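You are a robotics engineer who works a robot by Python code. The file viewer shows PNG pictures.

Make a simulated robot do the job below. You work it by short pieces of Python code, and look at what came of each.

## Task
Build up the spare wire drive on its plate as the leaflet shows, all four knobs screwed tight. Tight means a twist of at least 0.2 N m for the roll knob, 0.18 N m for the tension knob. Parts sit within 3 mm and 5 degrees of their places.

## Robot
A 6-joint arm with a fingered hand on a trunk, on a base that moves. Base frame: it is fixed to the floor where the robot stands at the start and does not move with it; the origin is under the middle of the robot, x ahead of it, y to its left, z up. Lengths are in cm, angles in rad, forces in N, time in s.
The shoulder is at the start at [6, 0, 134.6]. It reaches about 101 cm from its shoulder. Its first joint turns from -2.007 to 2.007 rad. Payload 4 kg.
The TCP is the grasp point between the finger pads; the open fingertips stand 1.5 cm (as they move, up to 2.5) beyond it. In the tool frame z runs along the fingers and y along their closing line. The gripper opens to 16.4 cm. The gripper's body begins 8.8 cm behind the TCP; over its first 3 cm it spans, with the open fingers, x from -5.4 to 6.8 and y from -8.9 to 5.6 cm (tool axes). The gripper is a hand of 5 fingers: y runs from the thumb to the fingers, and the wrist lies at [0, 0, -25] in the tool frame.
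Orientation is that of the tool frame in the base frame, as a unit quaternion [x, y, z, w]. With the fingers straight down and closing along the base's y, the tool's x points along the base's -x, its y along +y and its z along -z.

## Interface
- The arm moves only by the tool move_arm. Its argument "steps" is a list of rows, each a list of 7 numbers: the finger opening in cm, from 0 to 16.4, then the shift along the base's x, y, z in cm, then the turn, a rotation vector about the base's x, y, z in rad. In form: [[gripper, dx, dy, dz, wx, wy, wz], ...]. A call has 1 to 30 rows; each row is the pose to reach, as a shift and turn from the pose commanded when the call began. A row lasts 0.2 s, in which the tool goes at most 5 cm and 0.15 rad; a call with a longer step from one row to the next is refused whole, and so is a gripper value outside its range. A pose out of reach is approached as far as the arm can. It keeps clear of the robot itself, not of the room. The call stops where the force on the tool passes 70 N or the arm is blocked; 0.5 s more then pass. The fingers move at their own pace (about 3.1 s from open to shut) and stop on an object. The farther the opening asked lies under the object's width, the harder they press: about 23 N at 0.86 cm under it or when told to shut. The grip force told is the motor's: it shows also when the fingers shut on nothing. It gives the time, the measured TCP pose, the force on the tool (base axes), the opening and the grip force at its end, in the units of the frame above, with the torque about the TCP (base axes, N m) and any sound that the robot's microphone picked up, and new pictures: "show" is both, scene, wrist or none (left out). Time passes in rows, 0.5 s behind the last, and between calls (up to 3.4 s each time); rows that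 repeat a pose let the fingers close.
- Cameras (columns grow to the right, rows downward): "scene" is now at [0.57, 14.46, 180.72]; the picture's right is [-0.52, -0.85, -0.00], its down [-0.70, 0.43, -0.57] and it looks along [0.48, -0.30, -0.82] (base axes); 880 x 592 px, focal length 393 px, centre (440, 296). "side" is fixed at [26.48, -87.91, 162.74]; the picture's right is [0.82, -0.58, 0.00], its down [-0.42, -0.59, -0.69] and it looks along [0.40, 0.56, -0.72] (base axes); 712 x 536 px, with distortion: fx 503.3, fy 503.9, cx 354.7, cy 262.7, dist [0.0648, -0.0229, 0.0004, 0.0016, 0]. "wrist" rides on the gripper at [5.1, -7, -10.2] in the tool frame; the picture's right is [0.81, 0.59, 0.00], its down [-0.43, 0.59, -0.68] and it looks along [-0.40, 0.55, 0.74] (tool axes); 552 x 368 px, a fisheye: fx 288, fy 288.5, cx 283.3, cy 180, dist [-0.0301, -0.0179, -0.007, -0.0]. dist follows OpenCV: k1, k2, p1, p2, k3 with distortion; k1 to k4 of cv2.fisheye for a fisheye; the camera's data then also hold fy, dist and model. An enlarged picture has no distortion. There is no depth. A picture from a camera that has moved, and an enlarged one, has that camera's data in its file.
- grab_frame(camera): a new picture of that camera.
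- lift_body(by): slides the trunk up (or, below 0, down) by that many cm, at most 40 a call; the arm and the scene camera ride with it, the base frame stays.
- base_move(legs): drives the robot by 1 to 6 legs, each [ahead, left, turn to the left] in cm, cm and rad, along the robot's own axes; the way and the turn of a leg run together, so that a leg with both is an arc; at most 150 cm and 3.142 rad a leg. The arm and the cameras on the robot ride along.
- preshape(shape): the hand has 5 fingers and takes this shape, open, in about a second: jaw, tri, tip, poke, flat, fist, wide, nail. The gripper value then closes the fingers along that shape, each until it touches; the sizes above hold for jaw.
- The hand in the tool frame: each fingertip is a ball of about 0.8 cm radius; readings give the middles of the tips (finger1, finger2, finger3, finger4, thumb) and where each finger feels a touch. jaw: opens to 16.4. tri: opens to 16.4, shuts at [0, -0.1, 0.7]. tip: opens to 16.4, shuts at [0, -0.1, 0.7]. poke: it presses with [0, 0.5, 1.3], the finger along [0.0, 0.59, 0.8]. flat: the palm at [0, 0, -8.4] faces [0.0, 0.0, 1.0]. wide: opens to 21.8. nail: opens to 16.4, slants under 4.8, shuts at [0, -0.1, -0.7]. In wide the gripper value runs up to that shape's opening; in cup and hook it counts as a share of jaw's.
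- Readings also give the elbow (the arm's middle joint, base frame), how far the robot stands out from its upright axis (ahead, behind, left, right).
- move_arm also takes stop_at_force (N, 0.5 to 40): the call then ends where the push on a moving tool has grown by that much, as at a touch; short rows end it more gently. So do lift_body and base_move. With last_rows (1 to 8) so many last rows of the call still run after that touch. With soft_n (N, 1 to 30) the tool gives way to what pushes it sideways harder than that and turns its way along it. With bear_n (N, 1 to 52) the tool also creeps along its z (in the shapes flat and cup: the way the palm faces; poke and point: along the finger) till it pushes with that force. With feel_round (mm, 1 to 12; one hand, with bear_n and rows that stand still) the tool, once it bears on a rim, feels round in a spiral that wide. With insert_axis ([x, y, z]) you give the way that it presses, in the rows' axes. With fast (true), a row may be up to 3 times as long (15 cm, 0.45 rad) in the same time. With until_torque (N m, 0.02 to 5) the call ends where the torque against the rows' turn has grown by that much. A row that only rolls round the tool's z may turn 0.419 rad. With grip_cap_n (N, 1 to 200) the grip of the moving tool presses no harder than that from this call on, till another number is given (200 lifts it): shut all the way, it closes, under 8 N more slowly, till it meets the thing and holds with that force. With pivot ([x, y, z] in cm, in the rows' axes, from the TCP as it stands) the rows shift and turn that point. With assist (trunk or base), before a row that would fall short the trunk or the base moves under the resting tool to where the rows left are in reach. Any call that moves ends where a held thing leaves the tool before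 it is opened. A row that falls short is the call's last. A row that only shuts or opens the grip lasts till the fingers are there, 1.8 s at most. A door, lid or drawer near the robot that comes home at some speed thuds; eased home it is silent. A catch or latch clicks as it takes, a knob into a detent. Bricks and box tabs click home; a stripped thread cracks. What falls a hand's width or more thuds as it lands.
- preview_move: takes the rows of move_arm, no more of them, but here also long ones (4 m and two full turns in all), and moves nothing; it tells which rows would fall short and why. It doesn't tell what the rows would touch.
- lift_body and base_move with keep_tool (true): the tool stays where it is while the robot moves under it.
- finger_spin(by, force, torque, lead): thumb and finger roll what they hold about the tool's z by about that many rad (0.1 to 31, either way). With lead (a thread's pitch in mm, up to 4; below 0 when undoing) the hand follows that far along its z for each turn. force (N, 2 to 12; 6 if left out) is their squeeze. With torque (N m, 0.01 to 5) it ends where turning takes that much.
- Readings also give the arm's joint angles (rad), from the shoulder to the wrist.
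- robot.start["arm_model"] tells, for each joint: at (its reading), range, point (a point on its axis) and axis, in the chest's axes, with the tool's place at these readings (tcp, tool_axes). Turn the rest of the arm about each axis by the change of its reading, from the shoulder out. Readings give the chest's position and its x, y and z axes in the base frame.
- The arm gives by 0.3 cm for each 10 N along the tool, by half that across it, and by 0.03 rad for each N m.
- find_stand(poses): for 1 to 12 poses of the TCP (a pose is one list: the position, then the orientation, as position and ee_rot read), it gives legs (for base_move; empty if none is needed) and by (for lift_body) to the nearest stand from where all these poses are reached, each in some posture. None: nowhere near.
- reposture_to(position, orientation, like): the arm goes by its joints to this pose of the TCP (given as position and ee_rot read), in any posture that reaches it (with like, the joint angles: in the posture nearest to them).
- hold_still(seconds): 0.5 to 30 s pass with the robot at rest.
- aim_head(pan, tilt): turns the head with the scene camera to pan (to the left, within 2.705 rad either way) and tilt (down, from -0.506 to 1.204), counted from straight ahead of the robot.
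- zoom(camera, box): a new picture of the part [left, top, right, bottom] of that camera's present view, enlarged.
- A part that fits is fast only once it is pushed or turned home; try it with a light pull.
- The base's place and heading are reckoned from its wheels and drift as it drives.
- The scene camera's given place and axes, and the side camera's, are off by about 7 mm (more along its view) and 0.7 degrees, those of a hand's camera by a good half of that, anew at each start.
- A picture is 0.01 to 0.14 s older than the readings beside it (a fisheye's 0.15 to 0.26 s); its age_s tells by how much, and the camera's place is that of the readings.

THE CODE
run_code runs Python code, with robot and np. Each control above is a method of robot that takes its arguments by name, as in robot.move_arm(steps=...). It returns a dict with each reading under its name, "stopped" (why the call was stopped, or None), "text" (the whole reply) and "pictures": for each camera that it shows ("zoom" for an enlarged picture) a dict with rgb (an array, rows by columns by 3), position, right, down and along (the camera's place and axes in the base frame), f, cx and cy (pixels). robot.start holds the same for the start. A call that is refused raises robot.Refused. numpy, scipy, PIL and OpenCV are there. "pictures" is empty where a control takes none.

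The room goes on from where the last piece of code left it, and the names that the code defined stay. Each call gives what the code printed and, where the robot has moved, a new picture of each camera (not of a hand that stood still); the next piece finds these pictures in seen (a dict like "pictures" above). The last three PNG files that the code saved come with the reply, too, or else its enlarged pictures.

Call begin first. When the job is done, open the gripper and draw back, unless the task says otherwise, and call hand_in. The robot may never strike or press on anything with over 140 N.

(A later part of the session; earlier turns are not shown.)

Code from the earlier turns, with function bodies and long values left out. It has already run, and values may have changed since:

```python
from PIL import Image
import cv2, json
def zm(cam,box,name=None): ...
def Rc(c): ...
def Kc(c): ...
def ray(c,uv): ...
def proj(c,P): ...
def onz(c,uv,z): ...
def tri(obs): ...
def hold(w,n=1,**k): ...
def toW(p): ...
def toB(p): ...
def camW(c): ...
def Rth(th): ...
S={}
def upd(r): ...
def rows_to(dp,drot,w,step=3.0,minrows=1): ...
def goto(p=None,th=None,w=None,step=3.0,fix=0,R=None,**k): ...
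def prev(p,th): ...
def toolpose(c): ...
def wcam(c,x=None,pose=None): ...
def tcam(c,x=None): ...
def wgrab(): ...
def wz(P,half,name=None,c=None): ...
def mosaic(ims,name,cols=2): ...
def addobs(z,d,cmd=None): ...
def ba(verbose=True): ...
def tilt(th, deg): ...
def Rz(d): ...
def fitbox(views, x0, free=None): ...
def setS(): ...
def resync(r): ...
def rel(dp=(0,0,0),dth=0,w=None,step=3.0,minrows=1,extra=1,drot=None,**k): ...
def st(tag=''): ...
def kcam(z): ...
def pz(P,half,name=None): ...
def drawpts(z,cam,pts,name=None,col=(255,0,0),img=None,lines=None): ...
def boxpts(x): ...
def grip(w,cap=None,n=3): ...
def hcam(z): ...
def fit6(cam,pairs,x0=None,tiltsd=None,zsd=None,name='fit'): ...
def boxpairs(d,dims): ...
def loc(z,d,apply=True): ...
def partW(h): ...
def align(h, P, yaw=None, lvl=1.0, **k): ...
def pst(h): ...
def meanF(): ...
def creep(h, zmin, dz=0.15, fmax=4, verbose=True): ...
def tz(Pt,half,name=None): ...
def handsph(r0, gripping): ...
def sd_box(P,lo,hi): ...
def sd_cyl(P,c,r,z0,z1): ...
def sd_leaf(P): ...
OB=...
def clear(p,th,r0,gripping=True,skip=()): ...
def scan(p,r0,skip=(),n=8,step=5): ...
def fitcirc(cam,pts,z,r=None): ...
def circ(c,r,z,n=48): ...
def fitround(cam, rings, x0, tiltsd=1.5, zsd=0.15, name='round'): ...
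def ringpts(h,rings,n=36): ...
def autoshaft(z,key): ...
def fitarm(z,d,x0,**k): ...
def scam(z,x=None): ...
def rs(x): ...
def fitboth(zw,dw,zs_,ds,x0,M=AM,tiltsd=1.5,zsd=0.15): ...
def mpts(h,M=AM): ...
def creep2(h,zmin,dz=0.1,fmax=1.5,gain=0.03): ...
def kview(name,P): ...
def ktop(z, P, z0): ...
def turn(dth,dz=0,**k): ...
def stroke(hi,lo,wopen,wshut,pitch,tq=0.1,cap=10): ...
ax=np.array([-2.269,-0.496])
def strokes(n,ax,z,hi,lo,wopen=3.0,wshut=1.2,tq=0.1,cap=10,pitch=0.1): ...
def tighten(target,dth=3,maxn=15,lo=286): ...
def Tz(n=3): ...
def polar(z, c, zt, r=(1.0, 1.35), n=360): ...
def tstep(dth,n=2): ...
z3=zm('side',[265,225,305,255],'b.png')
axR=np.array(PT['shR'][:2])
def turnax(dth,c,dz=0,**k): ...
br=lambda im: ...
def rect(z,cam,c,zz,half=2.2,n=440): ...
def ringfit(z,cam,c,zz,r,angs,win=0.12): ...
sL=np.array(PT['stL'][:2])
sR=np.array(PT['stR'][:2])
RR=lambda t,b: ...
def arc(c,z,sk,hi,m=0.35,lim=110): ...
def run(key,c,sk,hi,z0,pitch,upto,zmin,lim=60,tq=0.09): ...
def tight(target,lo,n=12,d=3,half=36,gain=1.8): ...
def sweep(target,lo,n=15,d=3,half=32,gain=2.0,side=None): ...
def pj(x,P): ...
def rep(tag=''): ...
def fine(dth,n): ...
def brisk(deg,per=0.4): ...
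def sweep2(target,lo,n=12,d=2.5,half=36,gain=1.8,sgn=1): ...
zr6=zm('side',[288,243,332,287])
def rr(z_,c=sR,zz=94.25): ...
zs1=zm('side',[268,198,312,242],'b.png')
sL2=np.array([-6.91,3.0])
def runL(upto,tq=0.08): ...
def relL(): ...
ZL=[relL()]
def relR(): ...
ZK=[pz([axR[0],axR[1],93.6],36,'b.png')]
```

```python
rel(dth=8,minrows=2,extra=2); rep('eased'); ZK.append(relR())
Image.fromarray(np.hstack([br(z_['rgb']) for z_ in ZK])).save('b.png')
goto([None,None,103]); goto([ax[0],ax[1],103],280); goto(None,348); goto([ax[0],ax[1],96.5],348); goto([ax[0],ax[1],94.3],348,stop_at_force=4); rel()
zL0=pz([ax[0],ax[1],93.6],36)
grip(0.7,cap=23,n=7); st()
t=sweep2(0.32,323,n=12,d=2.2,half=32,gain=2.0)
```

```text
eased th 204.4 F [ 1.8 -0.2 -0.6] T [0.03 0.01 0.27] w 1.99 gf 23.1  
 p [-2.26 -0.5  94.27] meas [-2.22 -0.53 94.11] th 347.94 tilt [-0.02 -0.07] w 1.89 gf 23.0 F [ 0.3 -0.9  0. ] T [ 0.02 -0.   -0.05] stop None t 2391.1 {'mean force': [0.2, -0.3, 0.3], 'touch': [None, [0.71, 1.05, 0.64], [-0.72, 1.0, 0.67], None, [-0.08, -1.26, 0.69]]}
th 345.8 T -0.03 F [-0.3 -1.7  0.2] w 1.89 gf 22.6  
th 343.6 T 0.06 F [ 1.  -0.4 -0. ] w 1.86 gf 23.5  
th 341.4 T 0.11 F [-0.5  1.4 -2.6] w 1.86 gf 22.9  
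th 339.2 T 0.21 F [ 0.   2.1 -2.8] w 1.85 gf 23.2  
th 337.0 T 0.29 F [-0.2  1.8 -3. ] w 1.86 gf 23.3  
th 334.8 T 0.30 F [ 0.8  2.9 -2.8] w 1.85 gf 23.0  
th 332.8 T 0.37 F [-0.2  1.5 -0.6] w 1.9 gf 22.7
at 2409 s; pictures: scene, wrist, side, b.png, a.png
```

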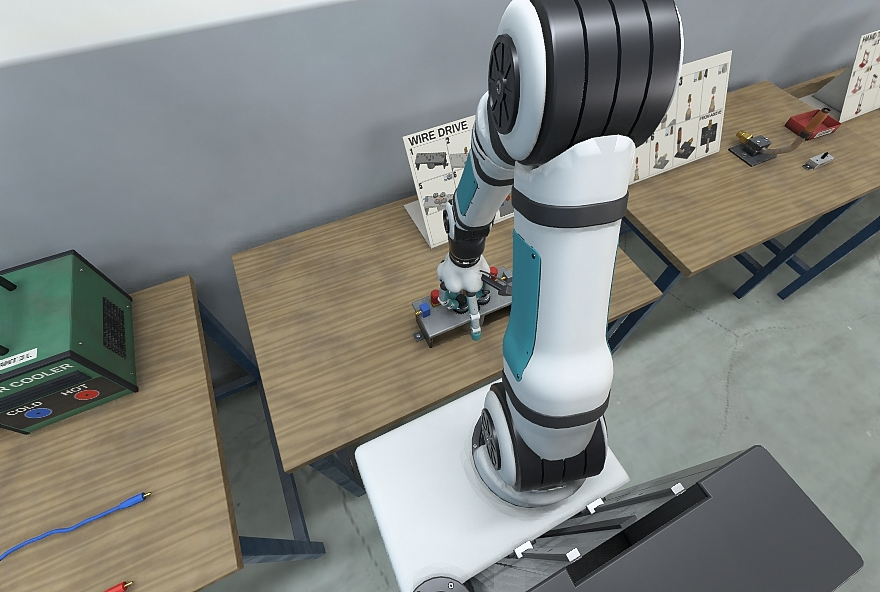

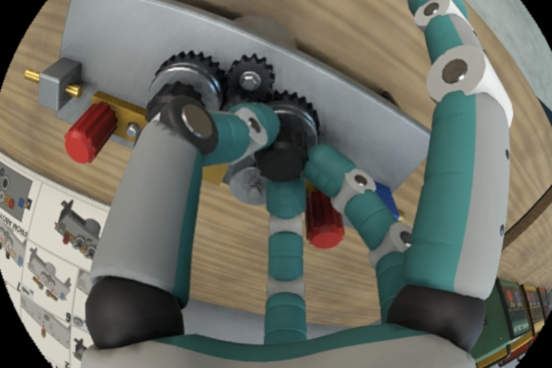

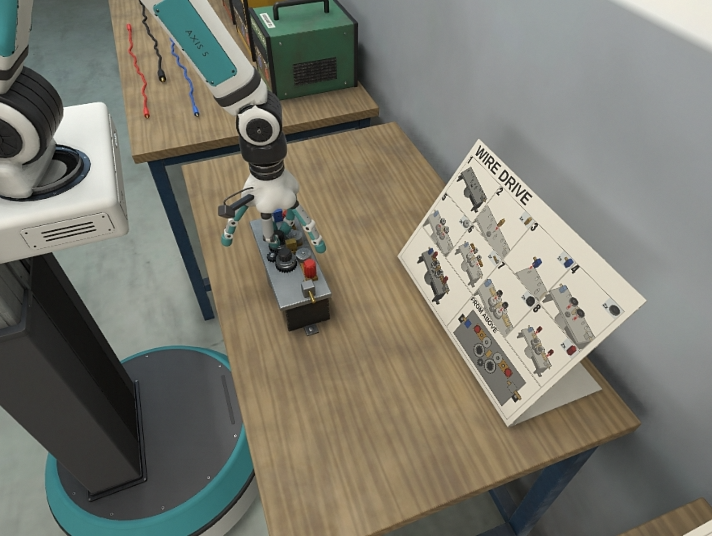

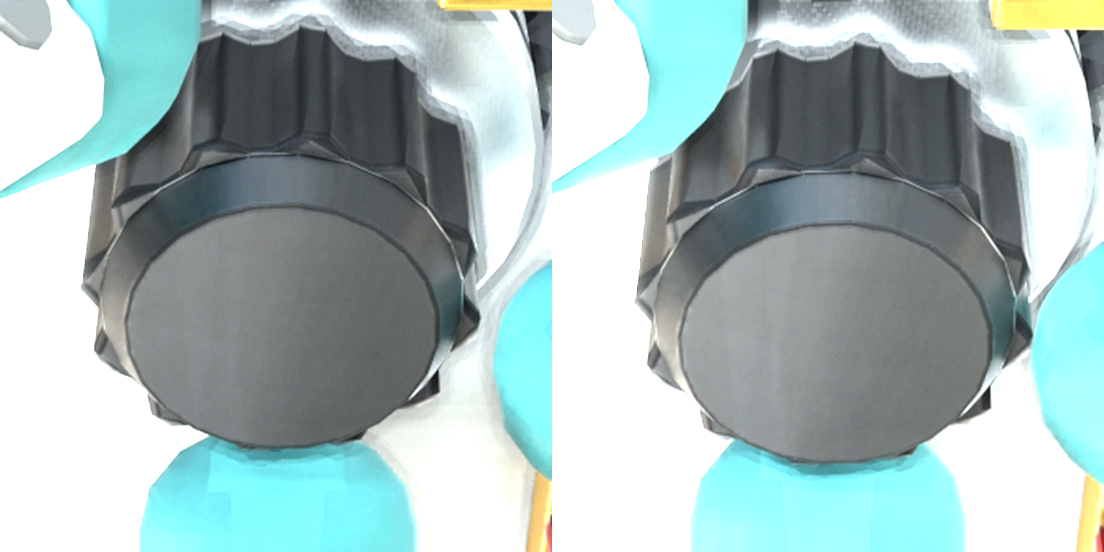

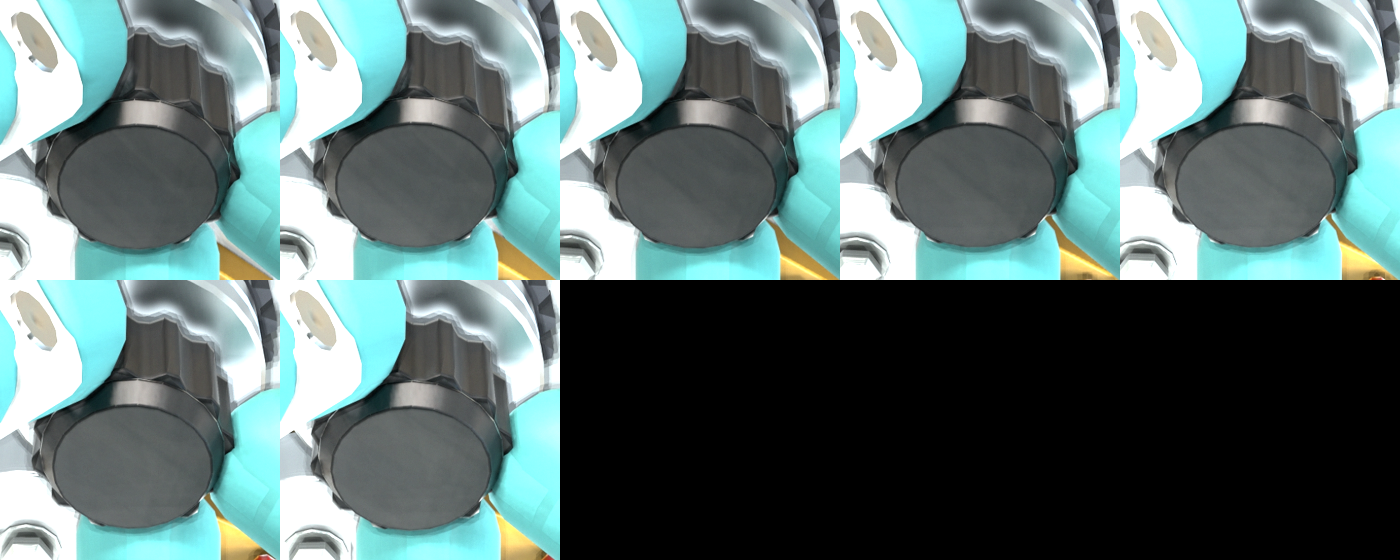

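```python
rel(dth=7,minrows=2,extra=2); rep('eased'); grip(3.0,n=4); resync(S['r']); goto([ax[0],ax[1],94.35],348,stop_at_force=5); rel()
zL1=pz([ax[0],ax[1],93.6],36)
Image.fromarray(np.hstack([br(zL0['rgb']),br(zL1['rgb'])])).save('b.png')
goto([None,None,103]); goto([sR[0],sR[1],103],378,w=2.7); goto([sR[0],sR[1],97],378); goto([sR[0],sR[1],94.4],378,stop_at_force=4); st()
for i in range(5):
    goto([sR[0],sR[1],94.4],377,stop_at_force=5); grip(0.7,cap=23,n=6); out=[]
    for j in range(7):
        r=rel(dth=4,minrows=1,extra=2); out.append(round(float(S['T'][2]),2))
        if r['stopped'] or r.get('heard') or np.linalg.norm(meanF()[:2])>7: print('!',r['stopped'],r.get('heard'),meanF()); break
    print(out); grip(2.7,n=4); resync(S['r'])
    if max(np.abs(out[-3:]))<0.06: break
```

```text
eased th 339.8 F [-1.2  0.7 -2.6] T [ 0.01 -0.02  0.26] w 1.85 gf 23.2  
 p [ 7.87  2.91 94.38] meas [ 7.88  2.95 94.32] th 377.99 tilt [ 0.01 -0.02] w 2.75 gf 0.0 F [0.1 0.  0.4] T [ 0.01 -0.02  0.03] stop None t 2419.8 
[-0.07, -0.13, -0.16, -0.22, -0.17, -0.16, -0.15]
[-0.11, -0.1, -0.14, -0.08, -0.08, -0.04, -0.02]
[-0.05, -0.03, -0.02, -0.05, -0.04, -0.01, 0.0]
at 2450 s; pictures: scene, wrist, side, b.png
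```

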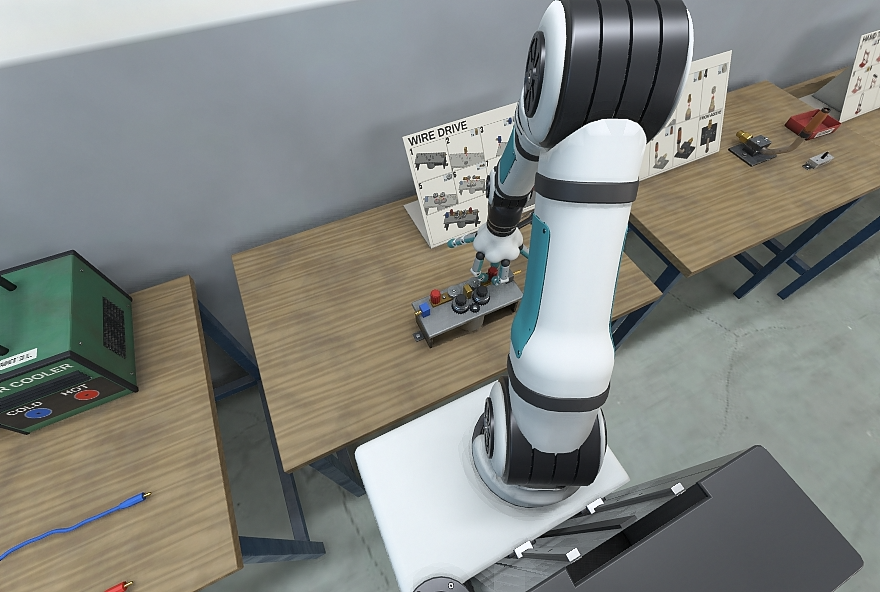

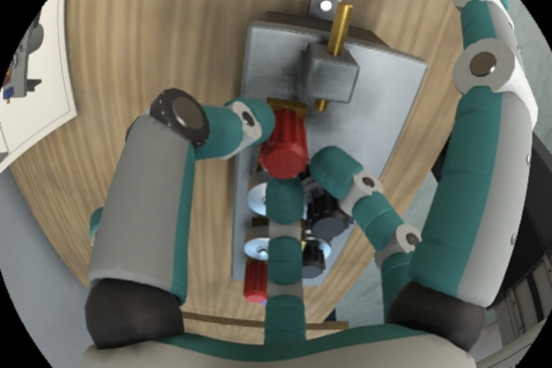

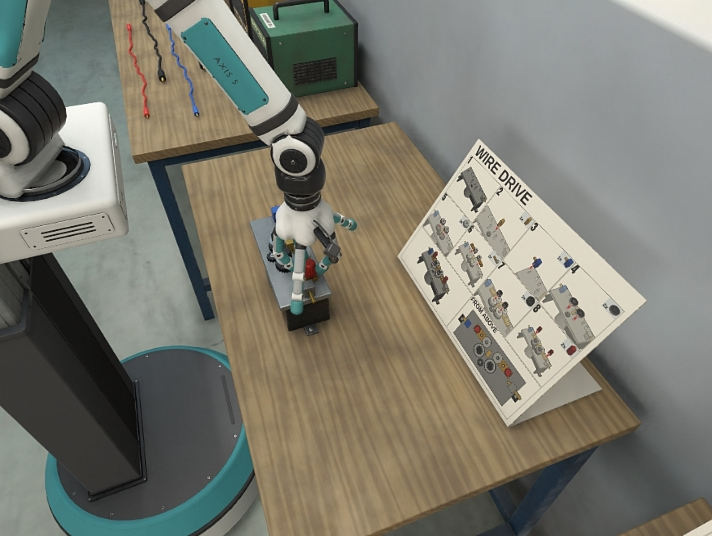

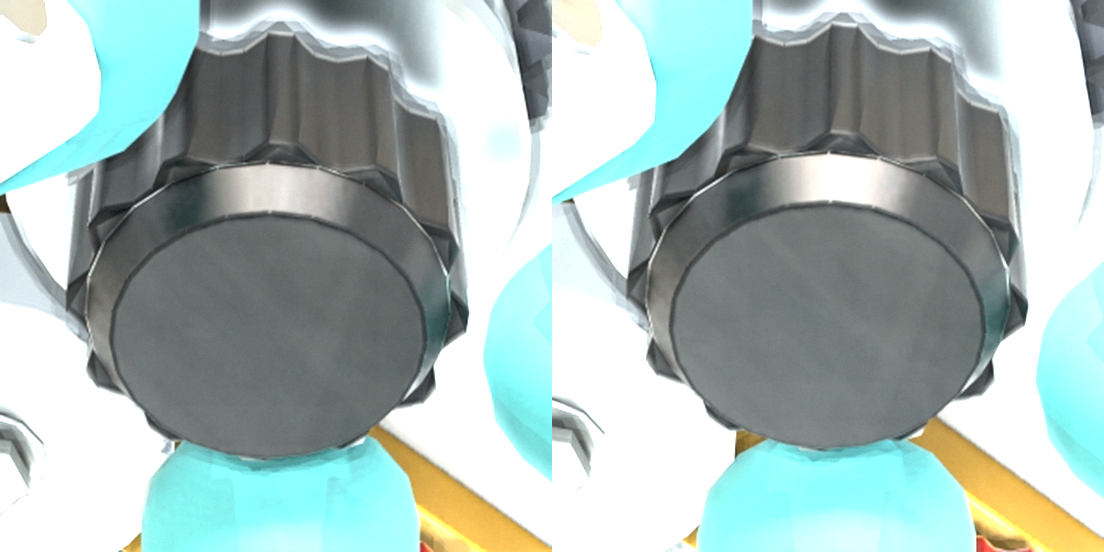

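```python
ZR=[]
def relT():
    grip(2.7,n=4); resync(S['r']); goto([sR[0],sR[1],94.4],385,stop_at_force=5); rel(); return zm('side',[288,243,332,287])
for i in range(5):
    goto([sR[0],sR[1],94.35],405,stop_at_force=5); grip(0.7,cap=23,n=7); print('grip w',S['w'])
    t=sweep2(0.31,375,n=12,d=4 if i<2 else 2.9)
    ZR.append(relT())
    if t>0.3: break
Image.fromarray(np.hstack([rr(z_) for z_ in [zr6]+ZR[-2:]])).save('b.png')
```

```text
grip w 1.85
th 401.2 T 0.01 F [-0.2  3.2 -0. ] w 1.85 gf 23.1  
th 397.2 T 0.04 F [ 1.4  0.9 -0.1] w 1.86 gf 23.3  
th 393.3 T 0.05 F [-0.3  1.7 -0. ] w 1.85 gf 23.1  
th 389.3 T 0.02 F [-1.1 -0.5 -0.3] w 1.85 gf 22.9  
th 385.4 T 0.04 F [ 1.  -1.5  0.1] w 1.86 gf 22.4  
th 381.4 T 0.02 F [-0.6  0.5  0. ] w 1.86 gf 23.1  
th 377.4 T 0.04 F [-0.4  1.4 -0.1] w 1.85 gf 22.6  
arc end
grip w 1.7
th 401.1 T 0.06 F [1.3 0.8 0.2] w 1.7 gf 23.1  
th 397.2 T 0.05 F [ 0.4  0.7 -0.2] w 1.73 gf 23.0  
th 393.2 T 0.10 F [-0.6  1.3 -0.1] w 1.72 gf 23.3  
th 389.2 T 0.06 F [-1.6  1.9 -0.2] w 1.72 gf 22.9  
th 385.2 T 0.08 F [ 0.3 -0.2  0.2] w 1.72 gf 23.0  
th 381.2 T 0.11 F [-0.8  0.9 -0.2] w 1.72 gf 23.1  
th 377.2 T 0.11 F [-1.7  2.1  0. ] w 1.73 gf 23.2  
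arc end
grip w 1.54
th 402.2 T 0.06 F [-0.6  3.1  0.2] w 1.55 gf 22.9  
th 399.3 T 0.09 F [-1.3  3.5  0.3] w 1.53 gf 22.5  
th 396.4 T 0.11 F [-2.3  0.5 -0.1] w 1.53 gf 22.1  
th 393.5 T 0.13 F [ 1.4 -0.8  0.4] w 1.5 gf 21.7  
th 390.7 T 0.17 F [-0.8  1.3  0.3] w 1.56 gf 22.9  
th 387.8 T 0.15 F [-1.7  1.8 -0. ] w 1.56 gf 23.0  
th 384.9 T 0.16 F [-1.   1.3 -0.2] w 1.55 gf 22.0  
th 382.0 T 0.17 F [-0.   1.4  0.1] w 1.55 gf 22.2  
th 379.1 T 0.19 F [-1.4  2.2  0.1] w 1.55 gf 22.6  
th 376.3 T 0.19 F [0.2 1.6 0.2] w 1.6 gf 23.0  
arc end
grip w 1.95
th 402.1 T -0.03 F [ 2.   0.2 -0. ] w 1.95 gf 23.3  
th 399.2 T 0.02 F [ 0.6 -0.1 -0.2] w 1.93 gf 22.9  
th 396.4 T 0.10 F [-1.8  0.7 -0. ] w 1.93 gf 22.5  
th 393.5 T 0.16 F [-1.4  2.  -0.3] w 1.93 gf 23.2  
th 390.6 T 0.20 F [-1.9 -0.5 -0.1] w 1.95 gf 22.8  
th 387.7 T 0.22 F [-1.8  0.3  0.3] w 1.96 gf 23.1  
th 384.8 T 0.23 F [-1.4  1.4  0.2] w 1.94 gf 22.6  
th 382.0 T 0.25 F [-1.5  1.9 -0.1] w 1.9 gf 22.8  
th 379.2 T 0.27 F [-1.5  2.4 -0.2] w 1.96 gf 22.7  
th 376.3 T 0.25 F [-1.5  2.1  0.1] w 1.96 gf 22.9  
arc end
grip w 1.76
th 402.1 T 0.04 F [-0.9  2.4  0.1] w 1.82 gf 22.6  
th 399.3 T 0.10 F [ 0.   2.  -0.2] w 1.79 gf 22.9  
th 396.4 T 0.17 F [-0.9  2.1 -0. ] w 1.77 gf 22.6  
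th 393.5 T 0.25 F [-1.1  2.7 -0.1] w 1.77 gf 22.9  
th 390.6 T 0.29 F [-1.3  2.3  0. ] w 1.79 gf 23.2  
th 387.7 T 0.30 F [-1.6  2.4  0.2] w 1.75 gf 22.9  
th 384.8 T 0.31 F [-1.1  2.3  0.1] w 1.79 gf 23.1  
th 381.9 T 0.31 F [-1.5  2.9  0. ] w 1.77 gf 23.0  
th 379.0 T 0.17 F [ 1.1 -2.2 -0.1] w 1.81 gf 23.2
at 2595 s; pictures: scene, wrist, side, a.png, b.png
```

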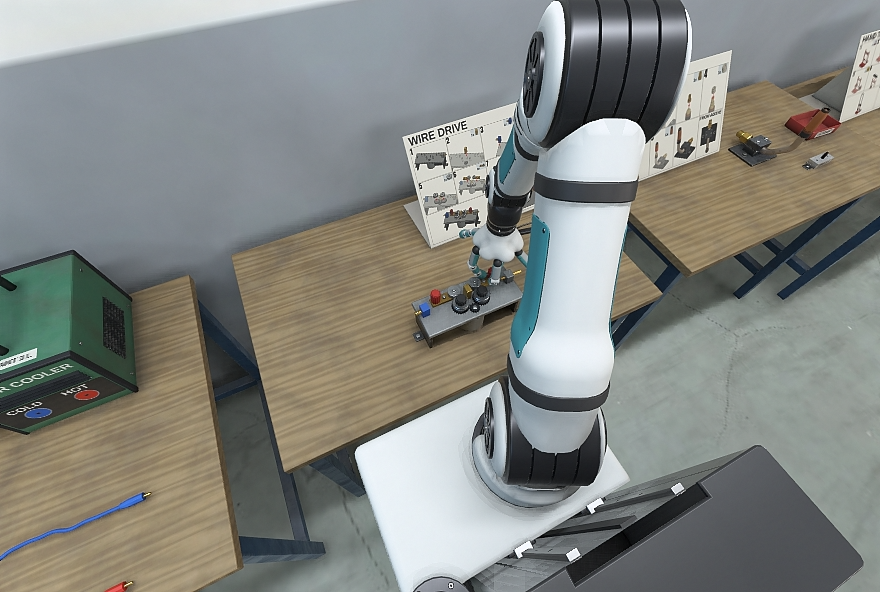

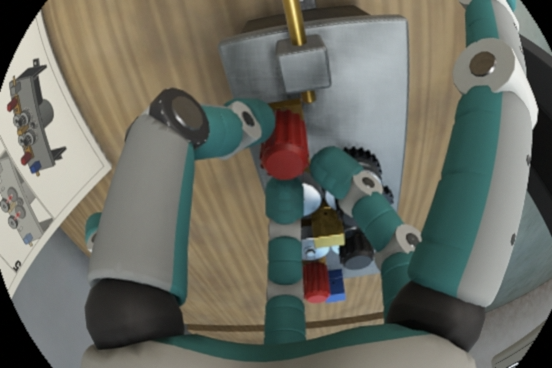

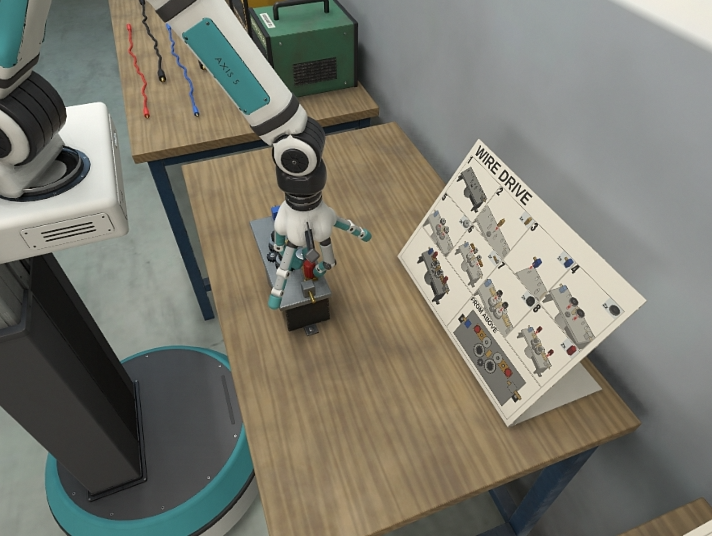

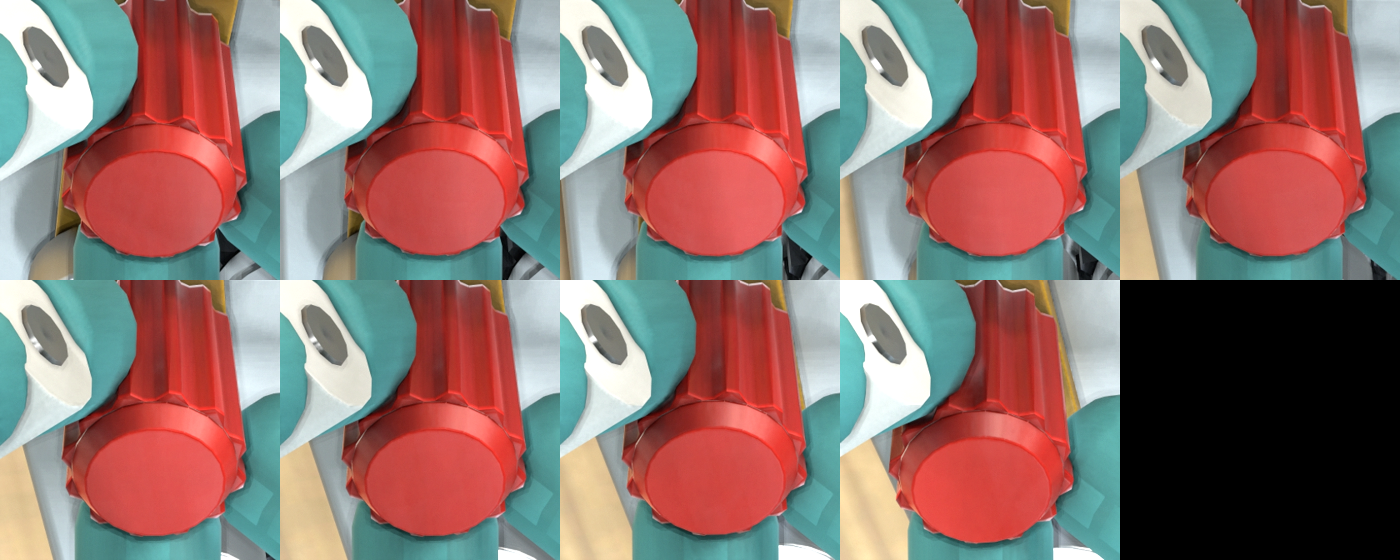

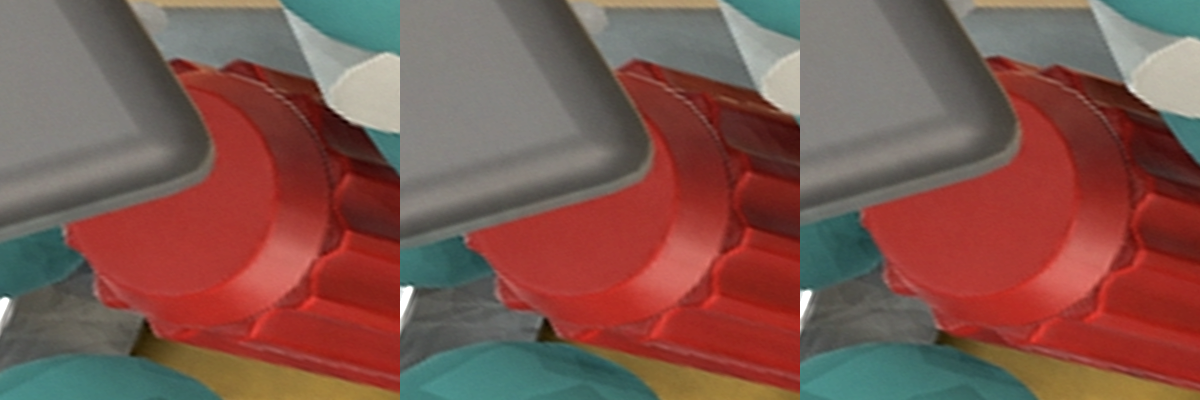

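```python
goto([None,None,104]); goto([0.5,8,108],306,w=8); rel(); st()
zA=pz([0.3,0.5,92],150)
zF=zm('side',[245,195,345,305])
cam=scam(zF)
pts=np.r_[circ(ax,1.0,94.23,20),circ(axR,1.0,94.23,20),circ(sL,0.85,94.5,20),circ(sR,0.85,94.5,20),[(-0.14,0.42,93.85),(1.06,0.42,93.85),(1.06,2.37,93.85),(-0.14,2.37,93.85)]]
Image.fromarray(cv2.resize(zF['rgb'],None,fx=2,fy=2,interpolation=cv2.INTER_CUBIC)).save('a.png')
Image.fromarray(cv2.resize(zA['rgb'][::-1,::-1],None,fx=2,fy=2,interpolation=cv2.INTER_CUBIC)).save('b.png')
```

```text
p [  0.5    7.99 107.96] meas [  0.51   7.95 107.87] th 305.99 tilt [ 0.08 -0.11] w 8.1 gf 0.0 F [ 0.3 -0.7  0.2] T [-0.01 -0.01 -0.03] stop None t 2600.0 {'mean force': [0.0, 0.3, -0.0]}
at 2601 s; pictures: scene, wrist, side, a.png, b.png
```

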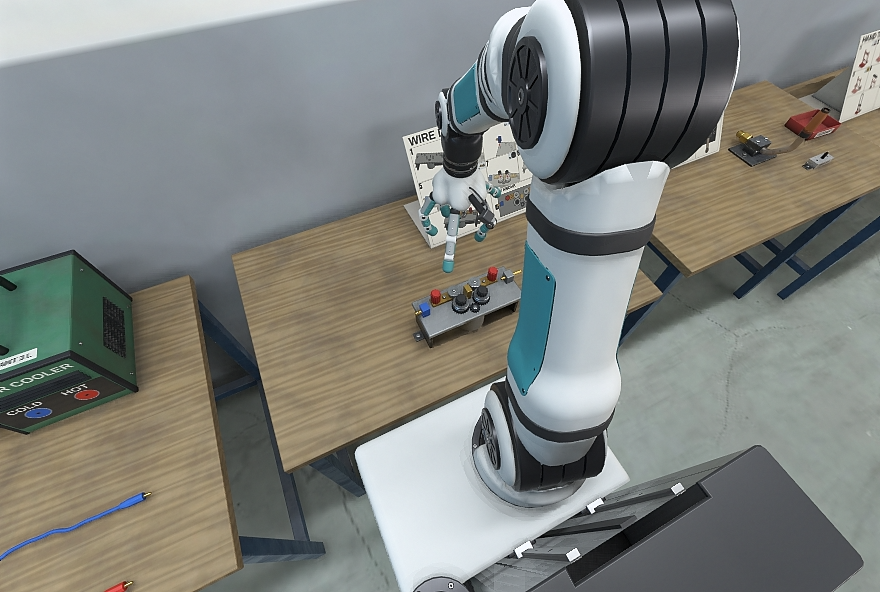

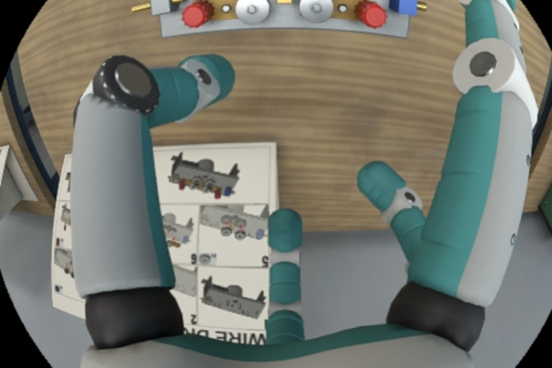

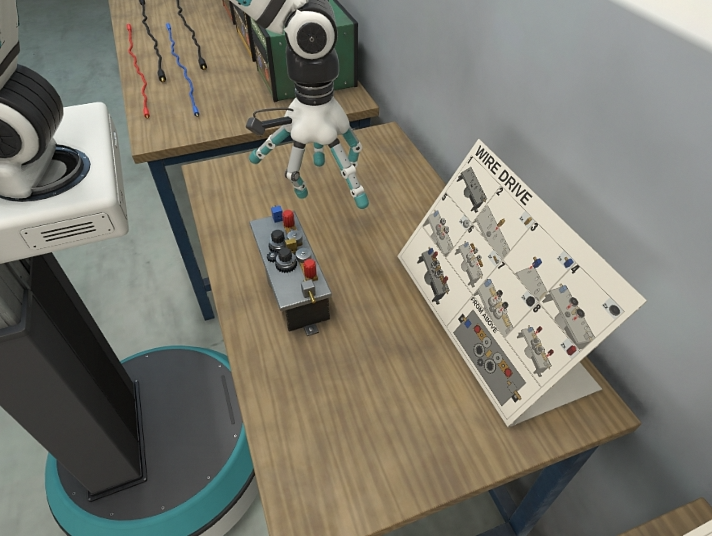

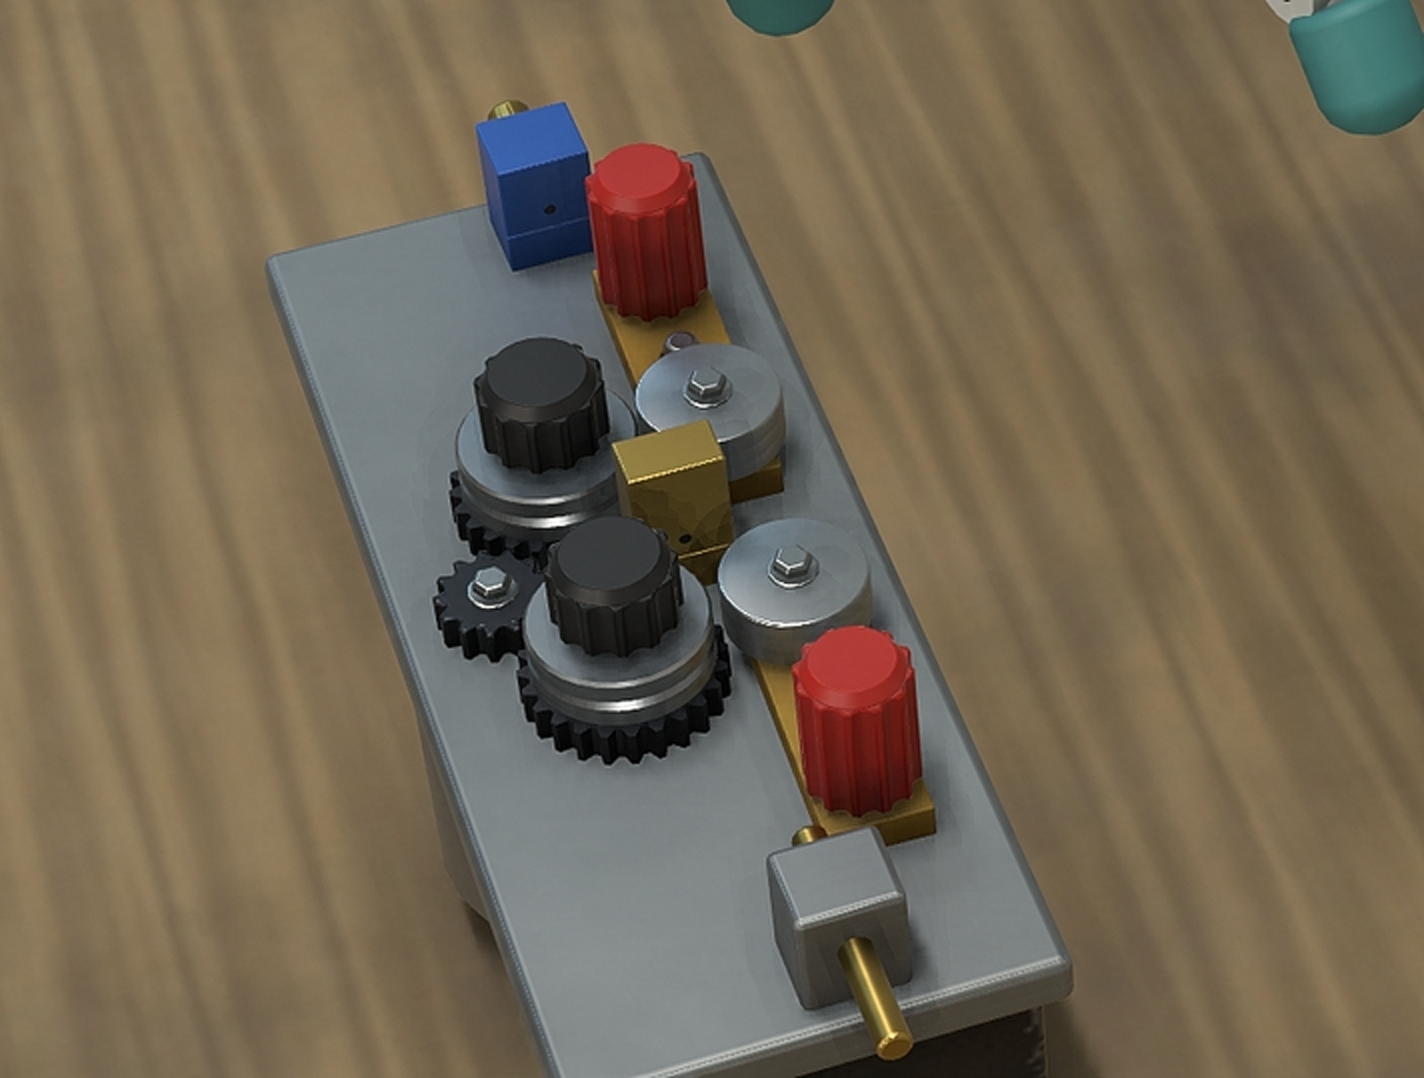

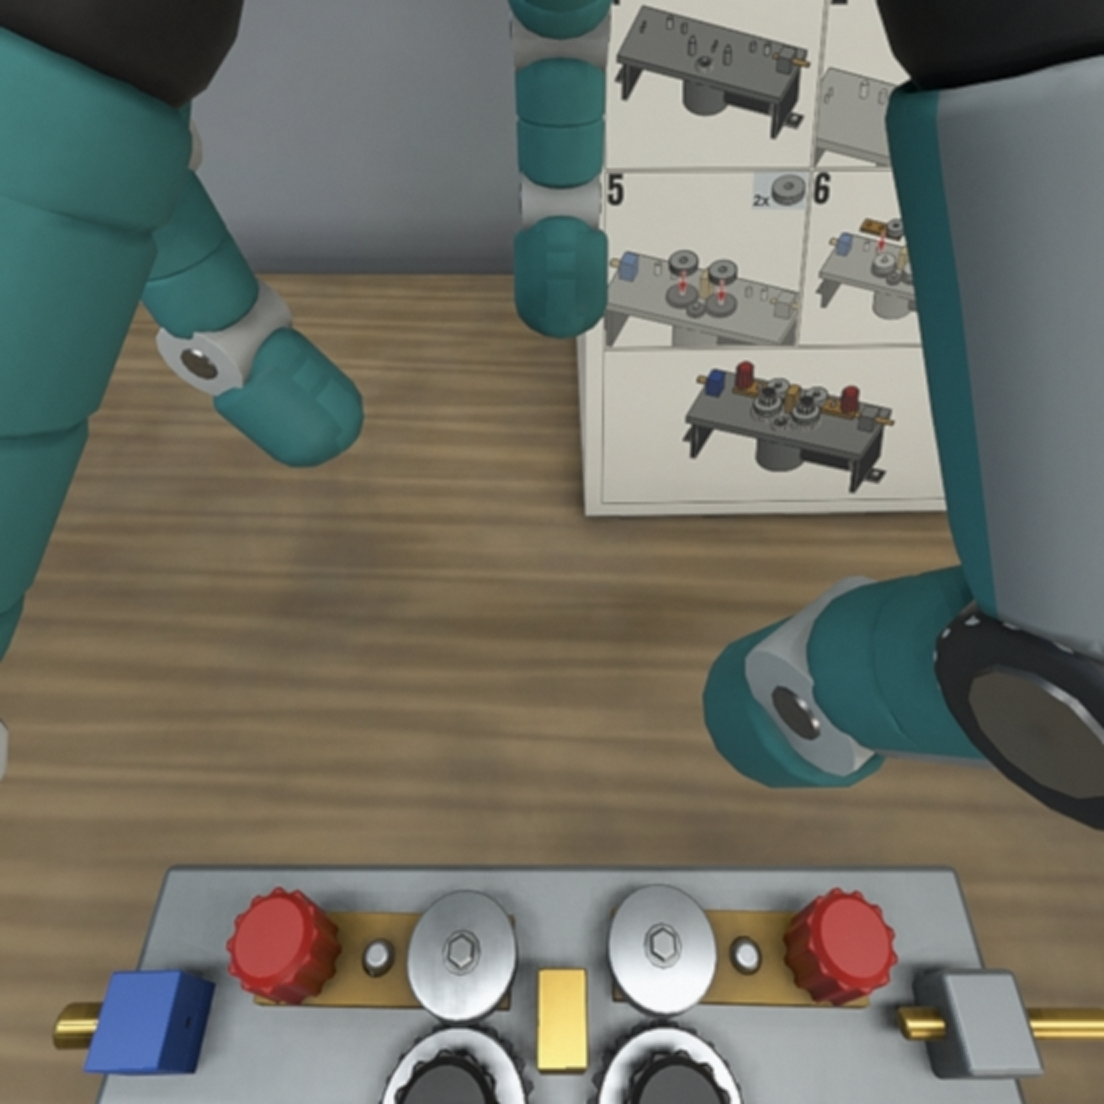

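```python
goto([0.5,3.0,106],306,w=12); rel(); st()
ims=[]; ZA={}
for nm,c in(('L',(-4.4,2.9)),('R',(5.3,2.9))):
    z_=pz([c[0],c[1],91.5],62); ZA[nm]=z_
    im=np.ascontiguousarray(np.clip(rect(z_,z_['K'],c,91.02,4.4,880).astype(float)*1.3,0,255).astype(np.uint8))[220:660]
    ims.append(im)
Image.fromarray(np.vstack(ims)).save('a.png')
zS=zm('side',[280,225,330,275],'b.png')
```

```text
p [  0.53   2.99 105.97] meas [  0.62   2.96 105.9 ] th 305.99 tilt [ 0.07 -0.09] w 11.62 gf 0.0 F [-0.1  0.4 -0.2] T [-0.01 -0.04  0.01] stop None t 2602.0 {'mean force': [0.2, 0.2, 0.2]}
at 2603 s; pictures: scene, wrist, side, a.png, b.png
```

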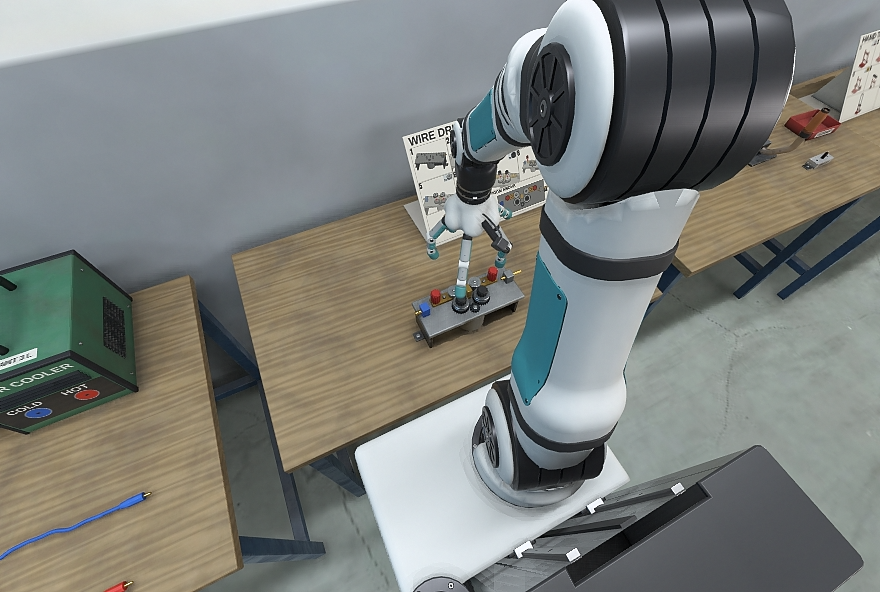

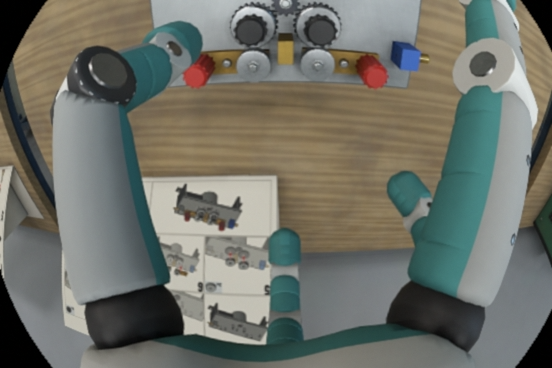

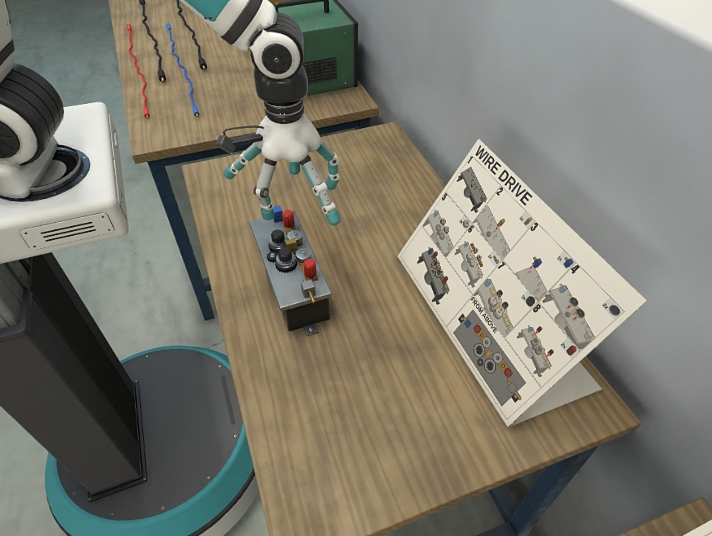

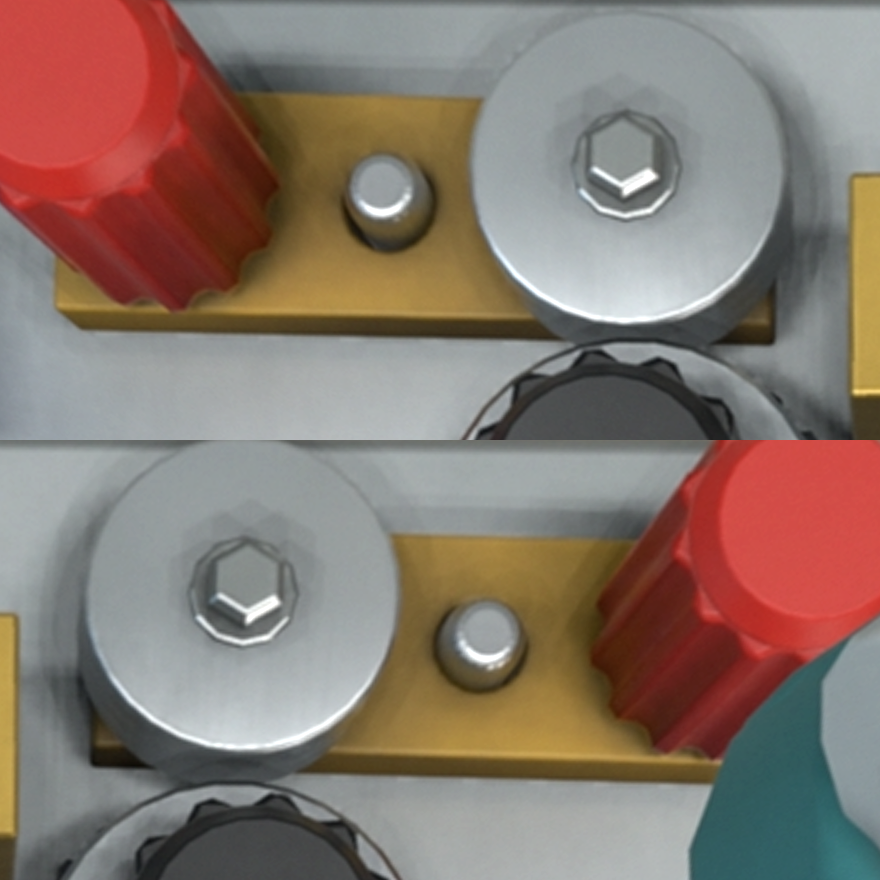

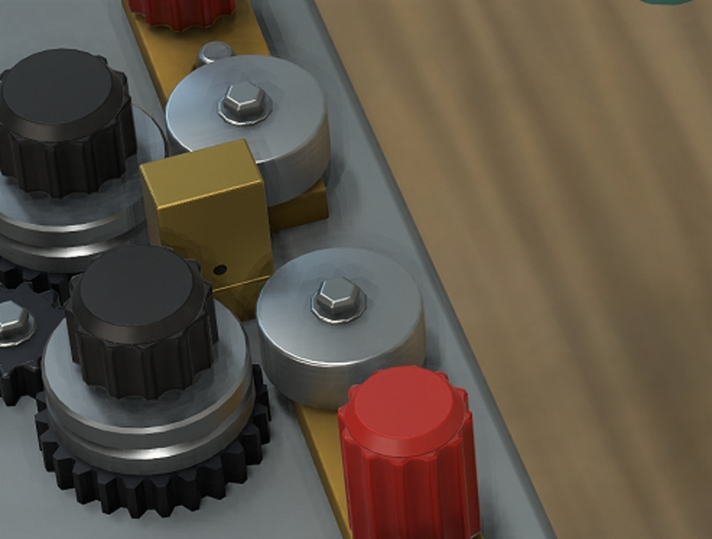

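```python
def pair(za_,zb_,c,zz,half=1.0):
    A=rect(za_,scam(za_),c,zz,half,300); B=rect(zb_,scam(zb_),c,zz,half,300)
    out=[]
    for I in(A,B):
        I=np.ascontiguousarray(I); cv2.line(I,(150,0),(150,300),(255,0,0),1); cv2.line(I,(0,150),(300,150),(255,0,0),1); out.append(I)
    return np.vstack(out)
Image.fromarray(np.hstack([pair(z3,zS,(-2.24,2.98),92.69),pair(z3,zS,(3.16,2.93),92.69),pair(z3,zS,(0.46,1.39),93.85,1.3),pair(zs1,zF,(-11.1,1.46),93.25,2.0)])).save('a.png')
```

```text
at 2603 s; pictures: a.png
```

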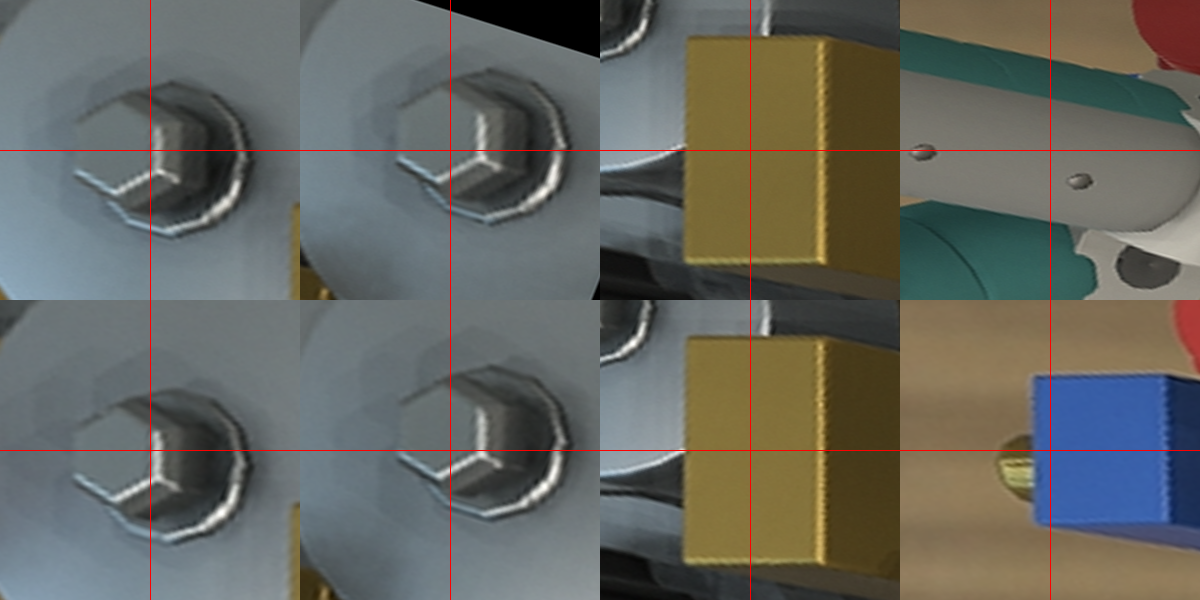

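```python
goto([None,None,114],w=16); goto([-20,4,116],290); r=robot.hold_still(seconds=3); print(r.get('heard'),r['width'],r['force']); st()
zE=zm('side',[245,195,345,305],'a.png')
print(np.abs(cv2.GaussianBlur(zE['rgb'],(0,0),1).astype(int)-cv2.GaussianBlur(zF['rgb'],(0,0),1)).mean())
```

```text
None 15.93 [0.3, 0.2, -0.3]
 p [-19.93   3.99 115.97] meas [-19.8    3.96 115.92] th 289.93 tilt [ 0.04 -0.02] w 15.93 gf 0.0 F [ 0.7 -0.6  0.4] T [-0.04 -0.02 -0.01] stop None t 2606.2 
3.308747298715196
at 2609 s; pictures: scene, wrist, side, a.png
```

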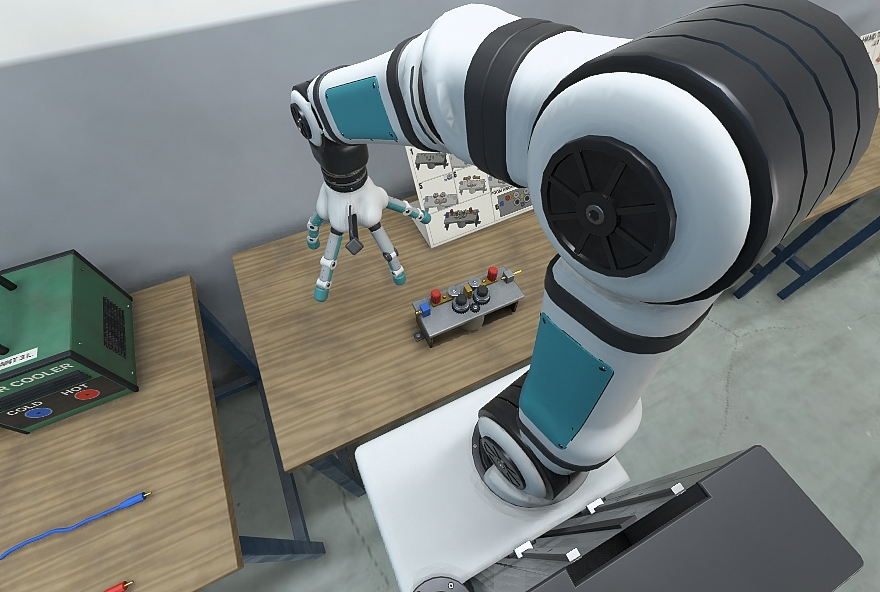

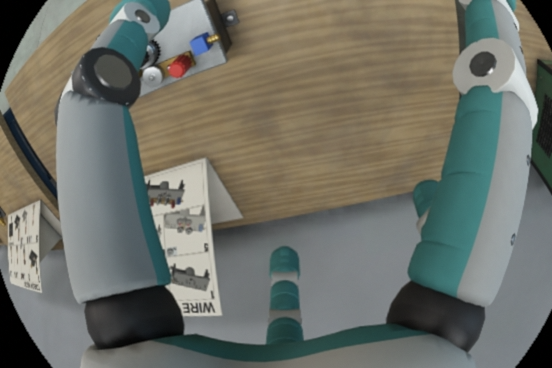

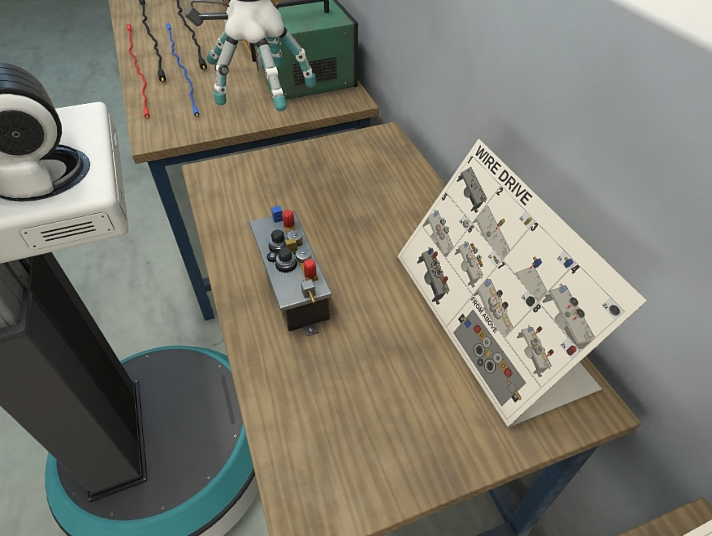

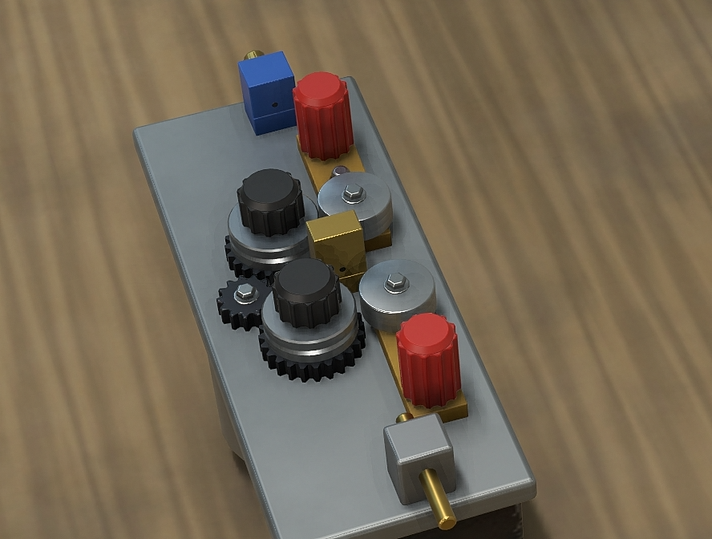

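Request:
hand_in()

```text
Handed in.
```

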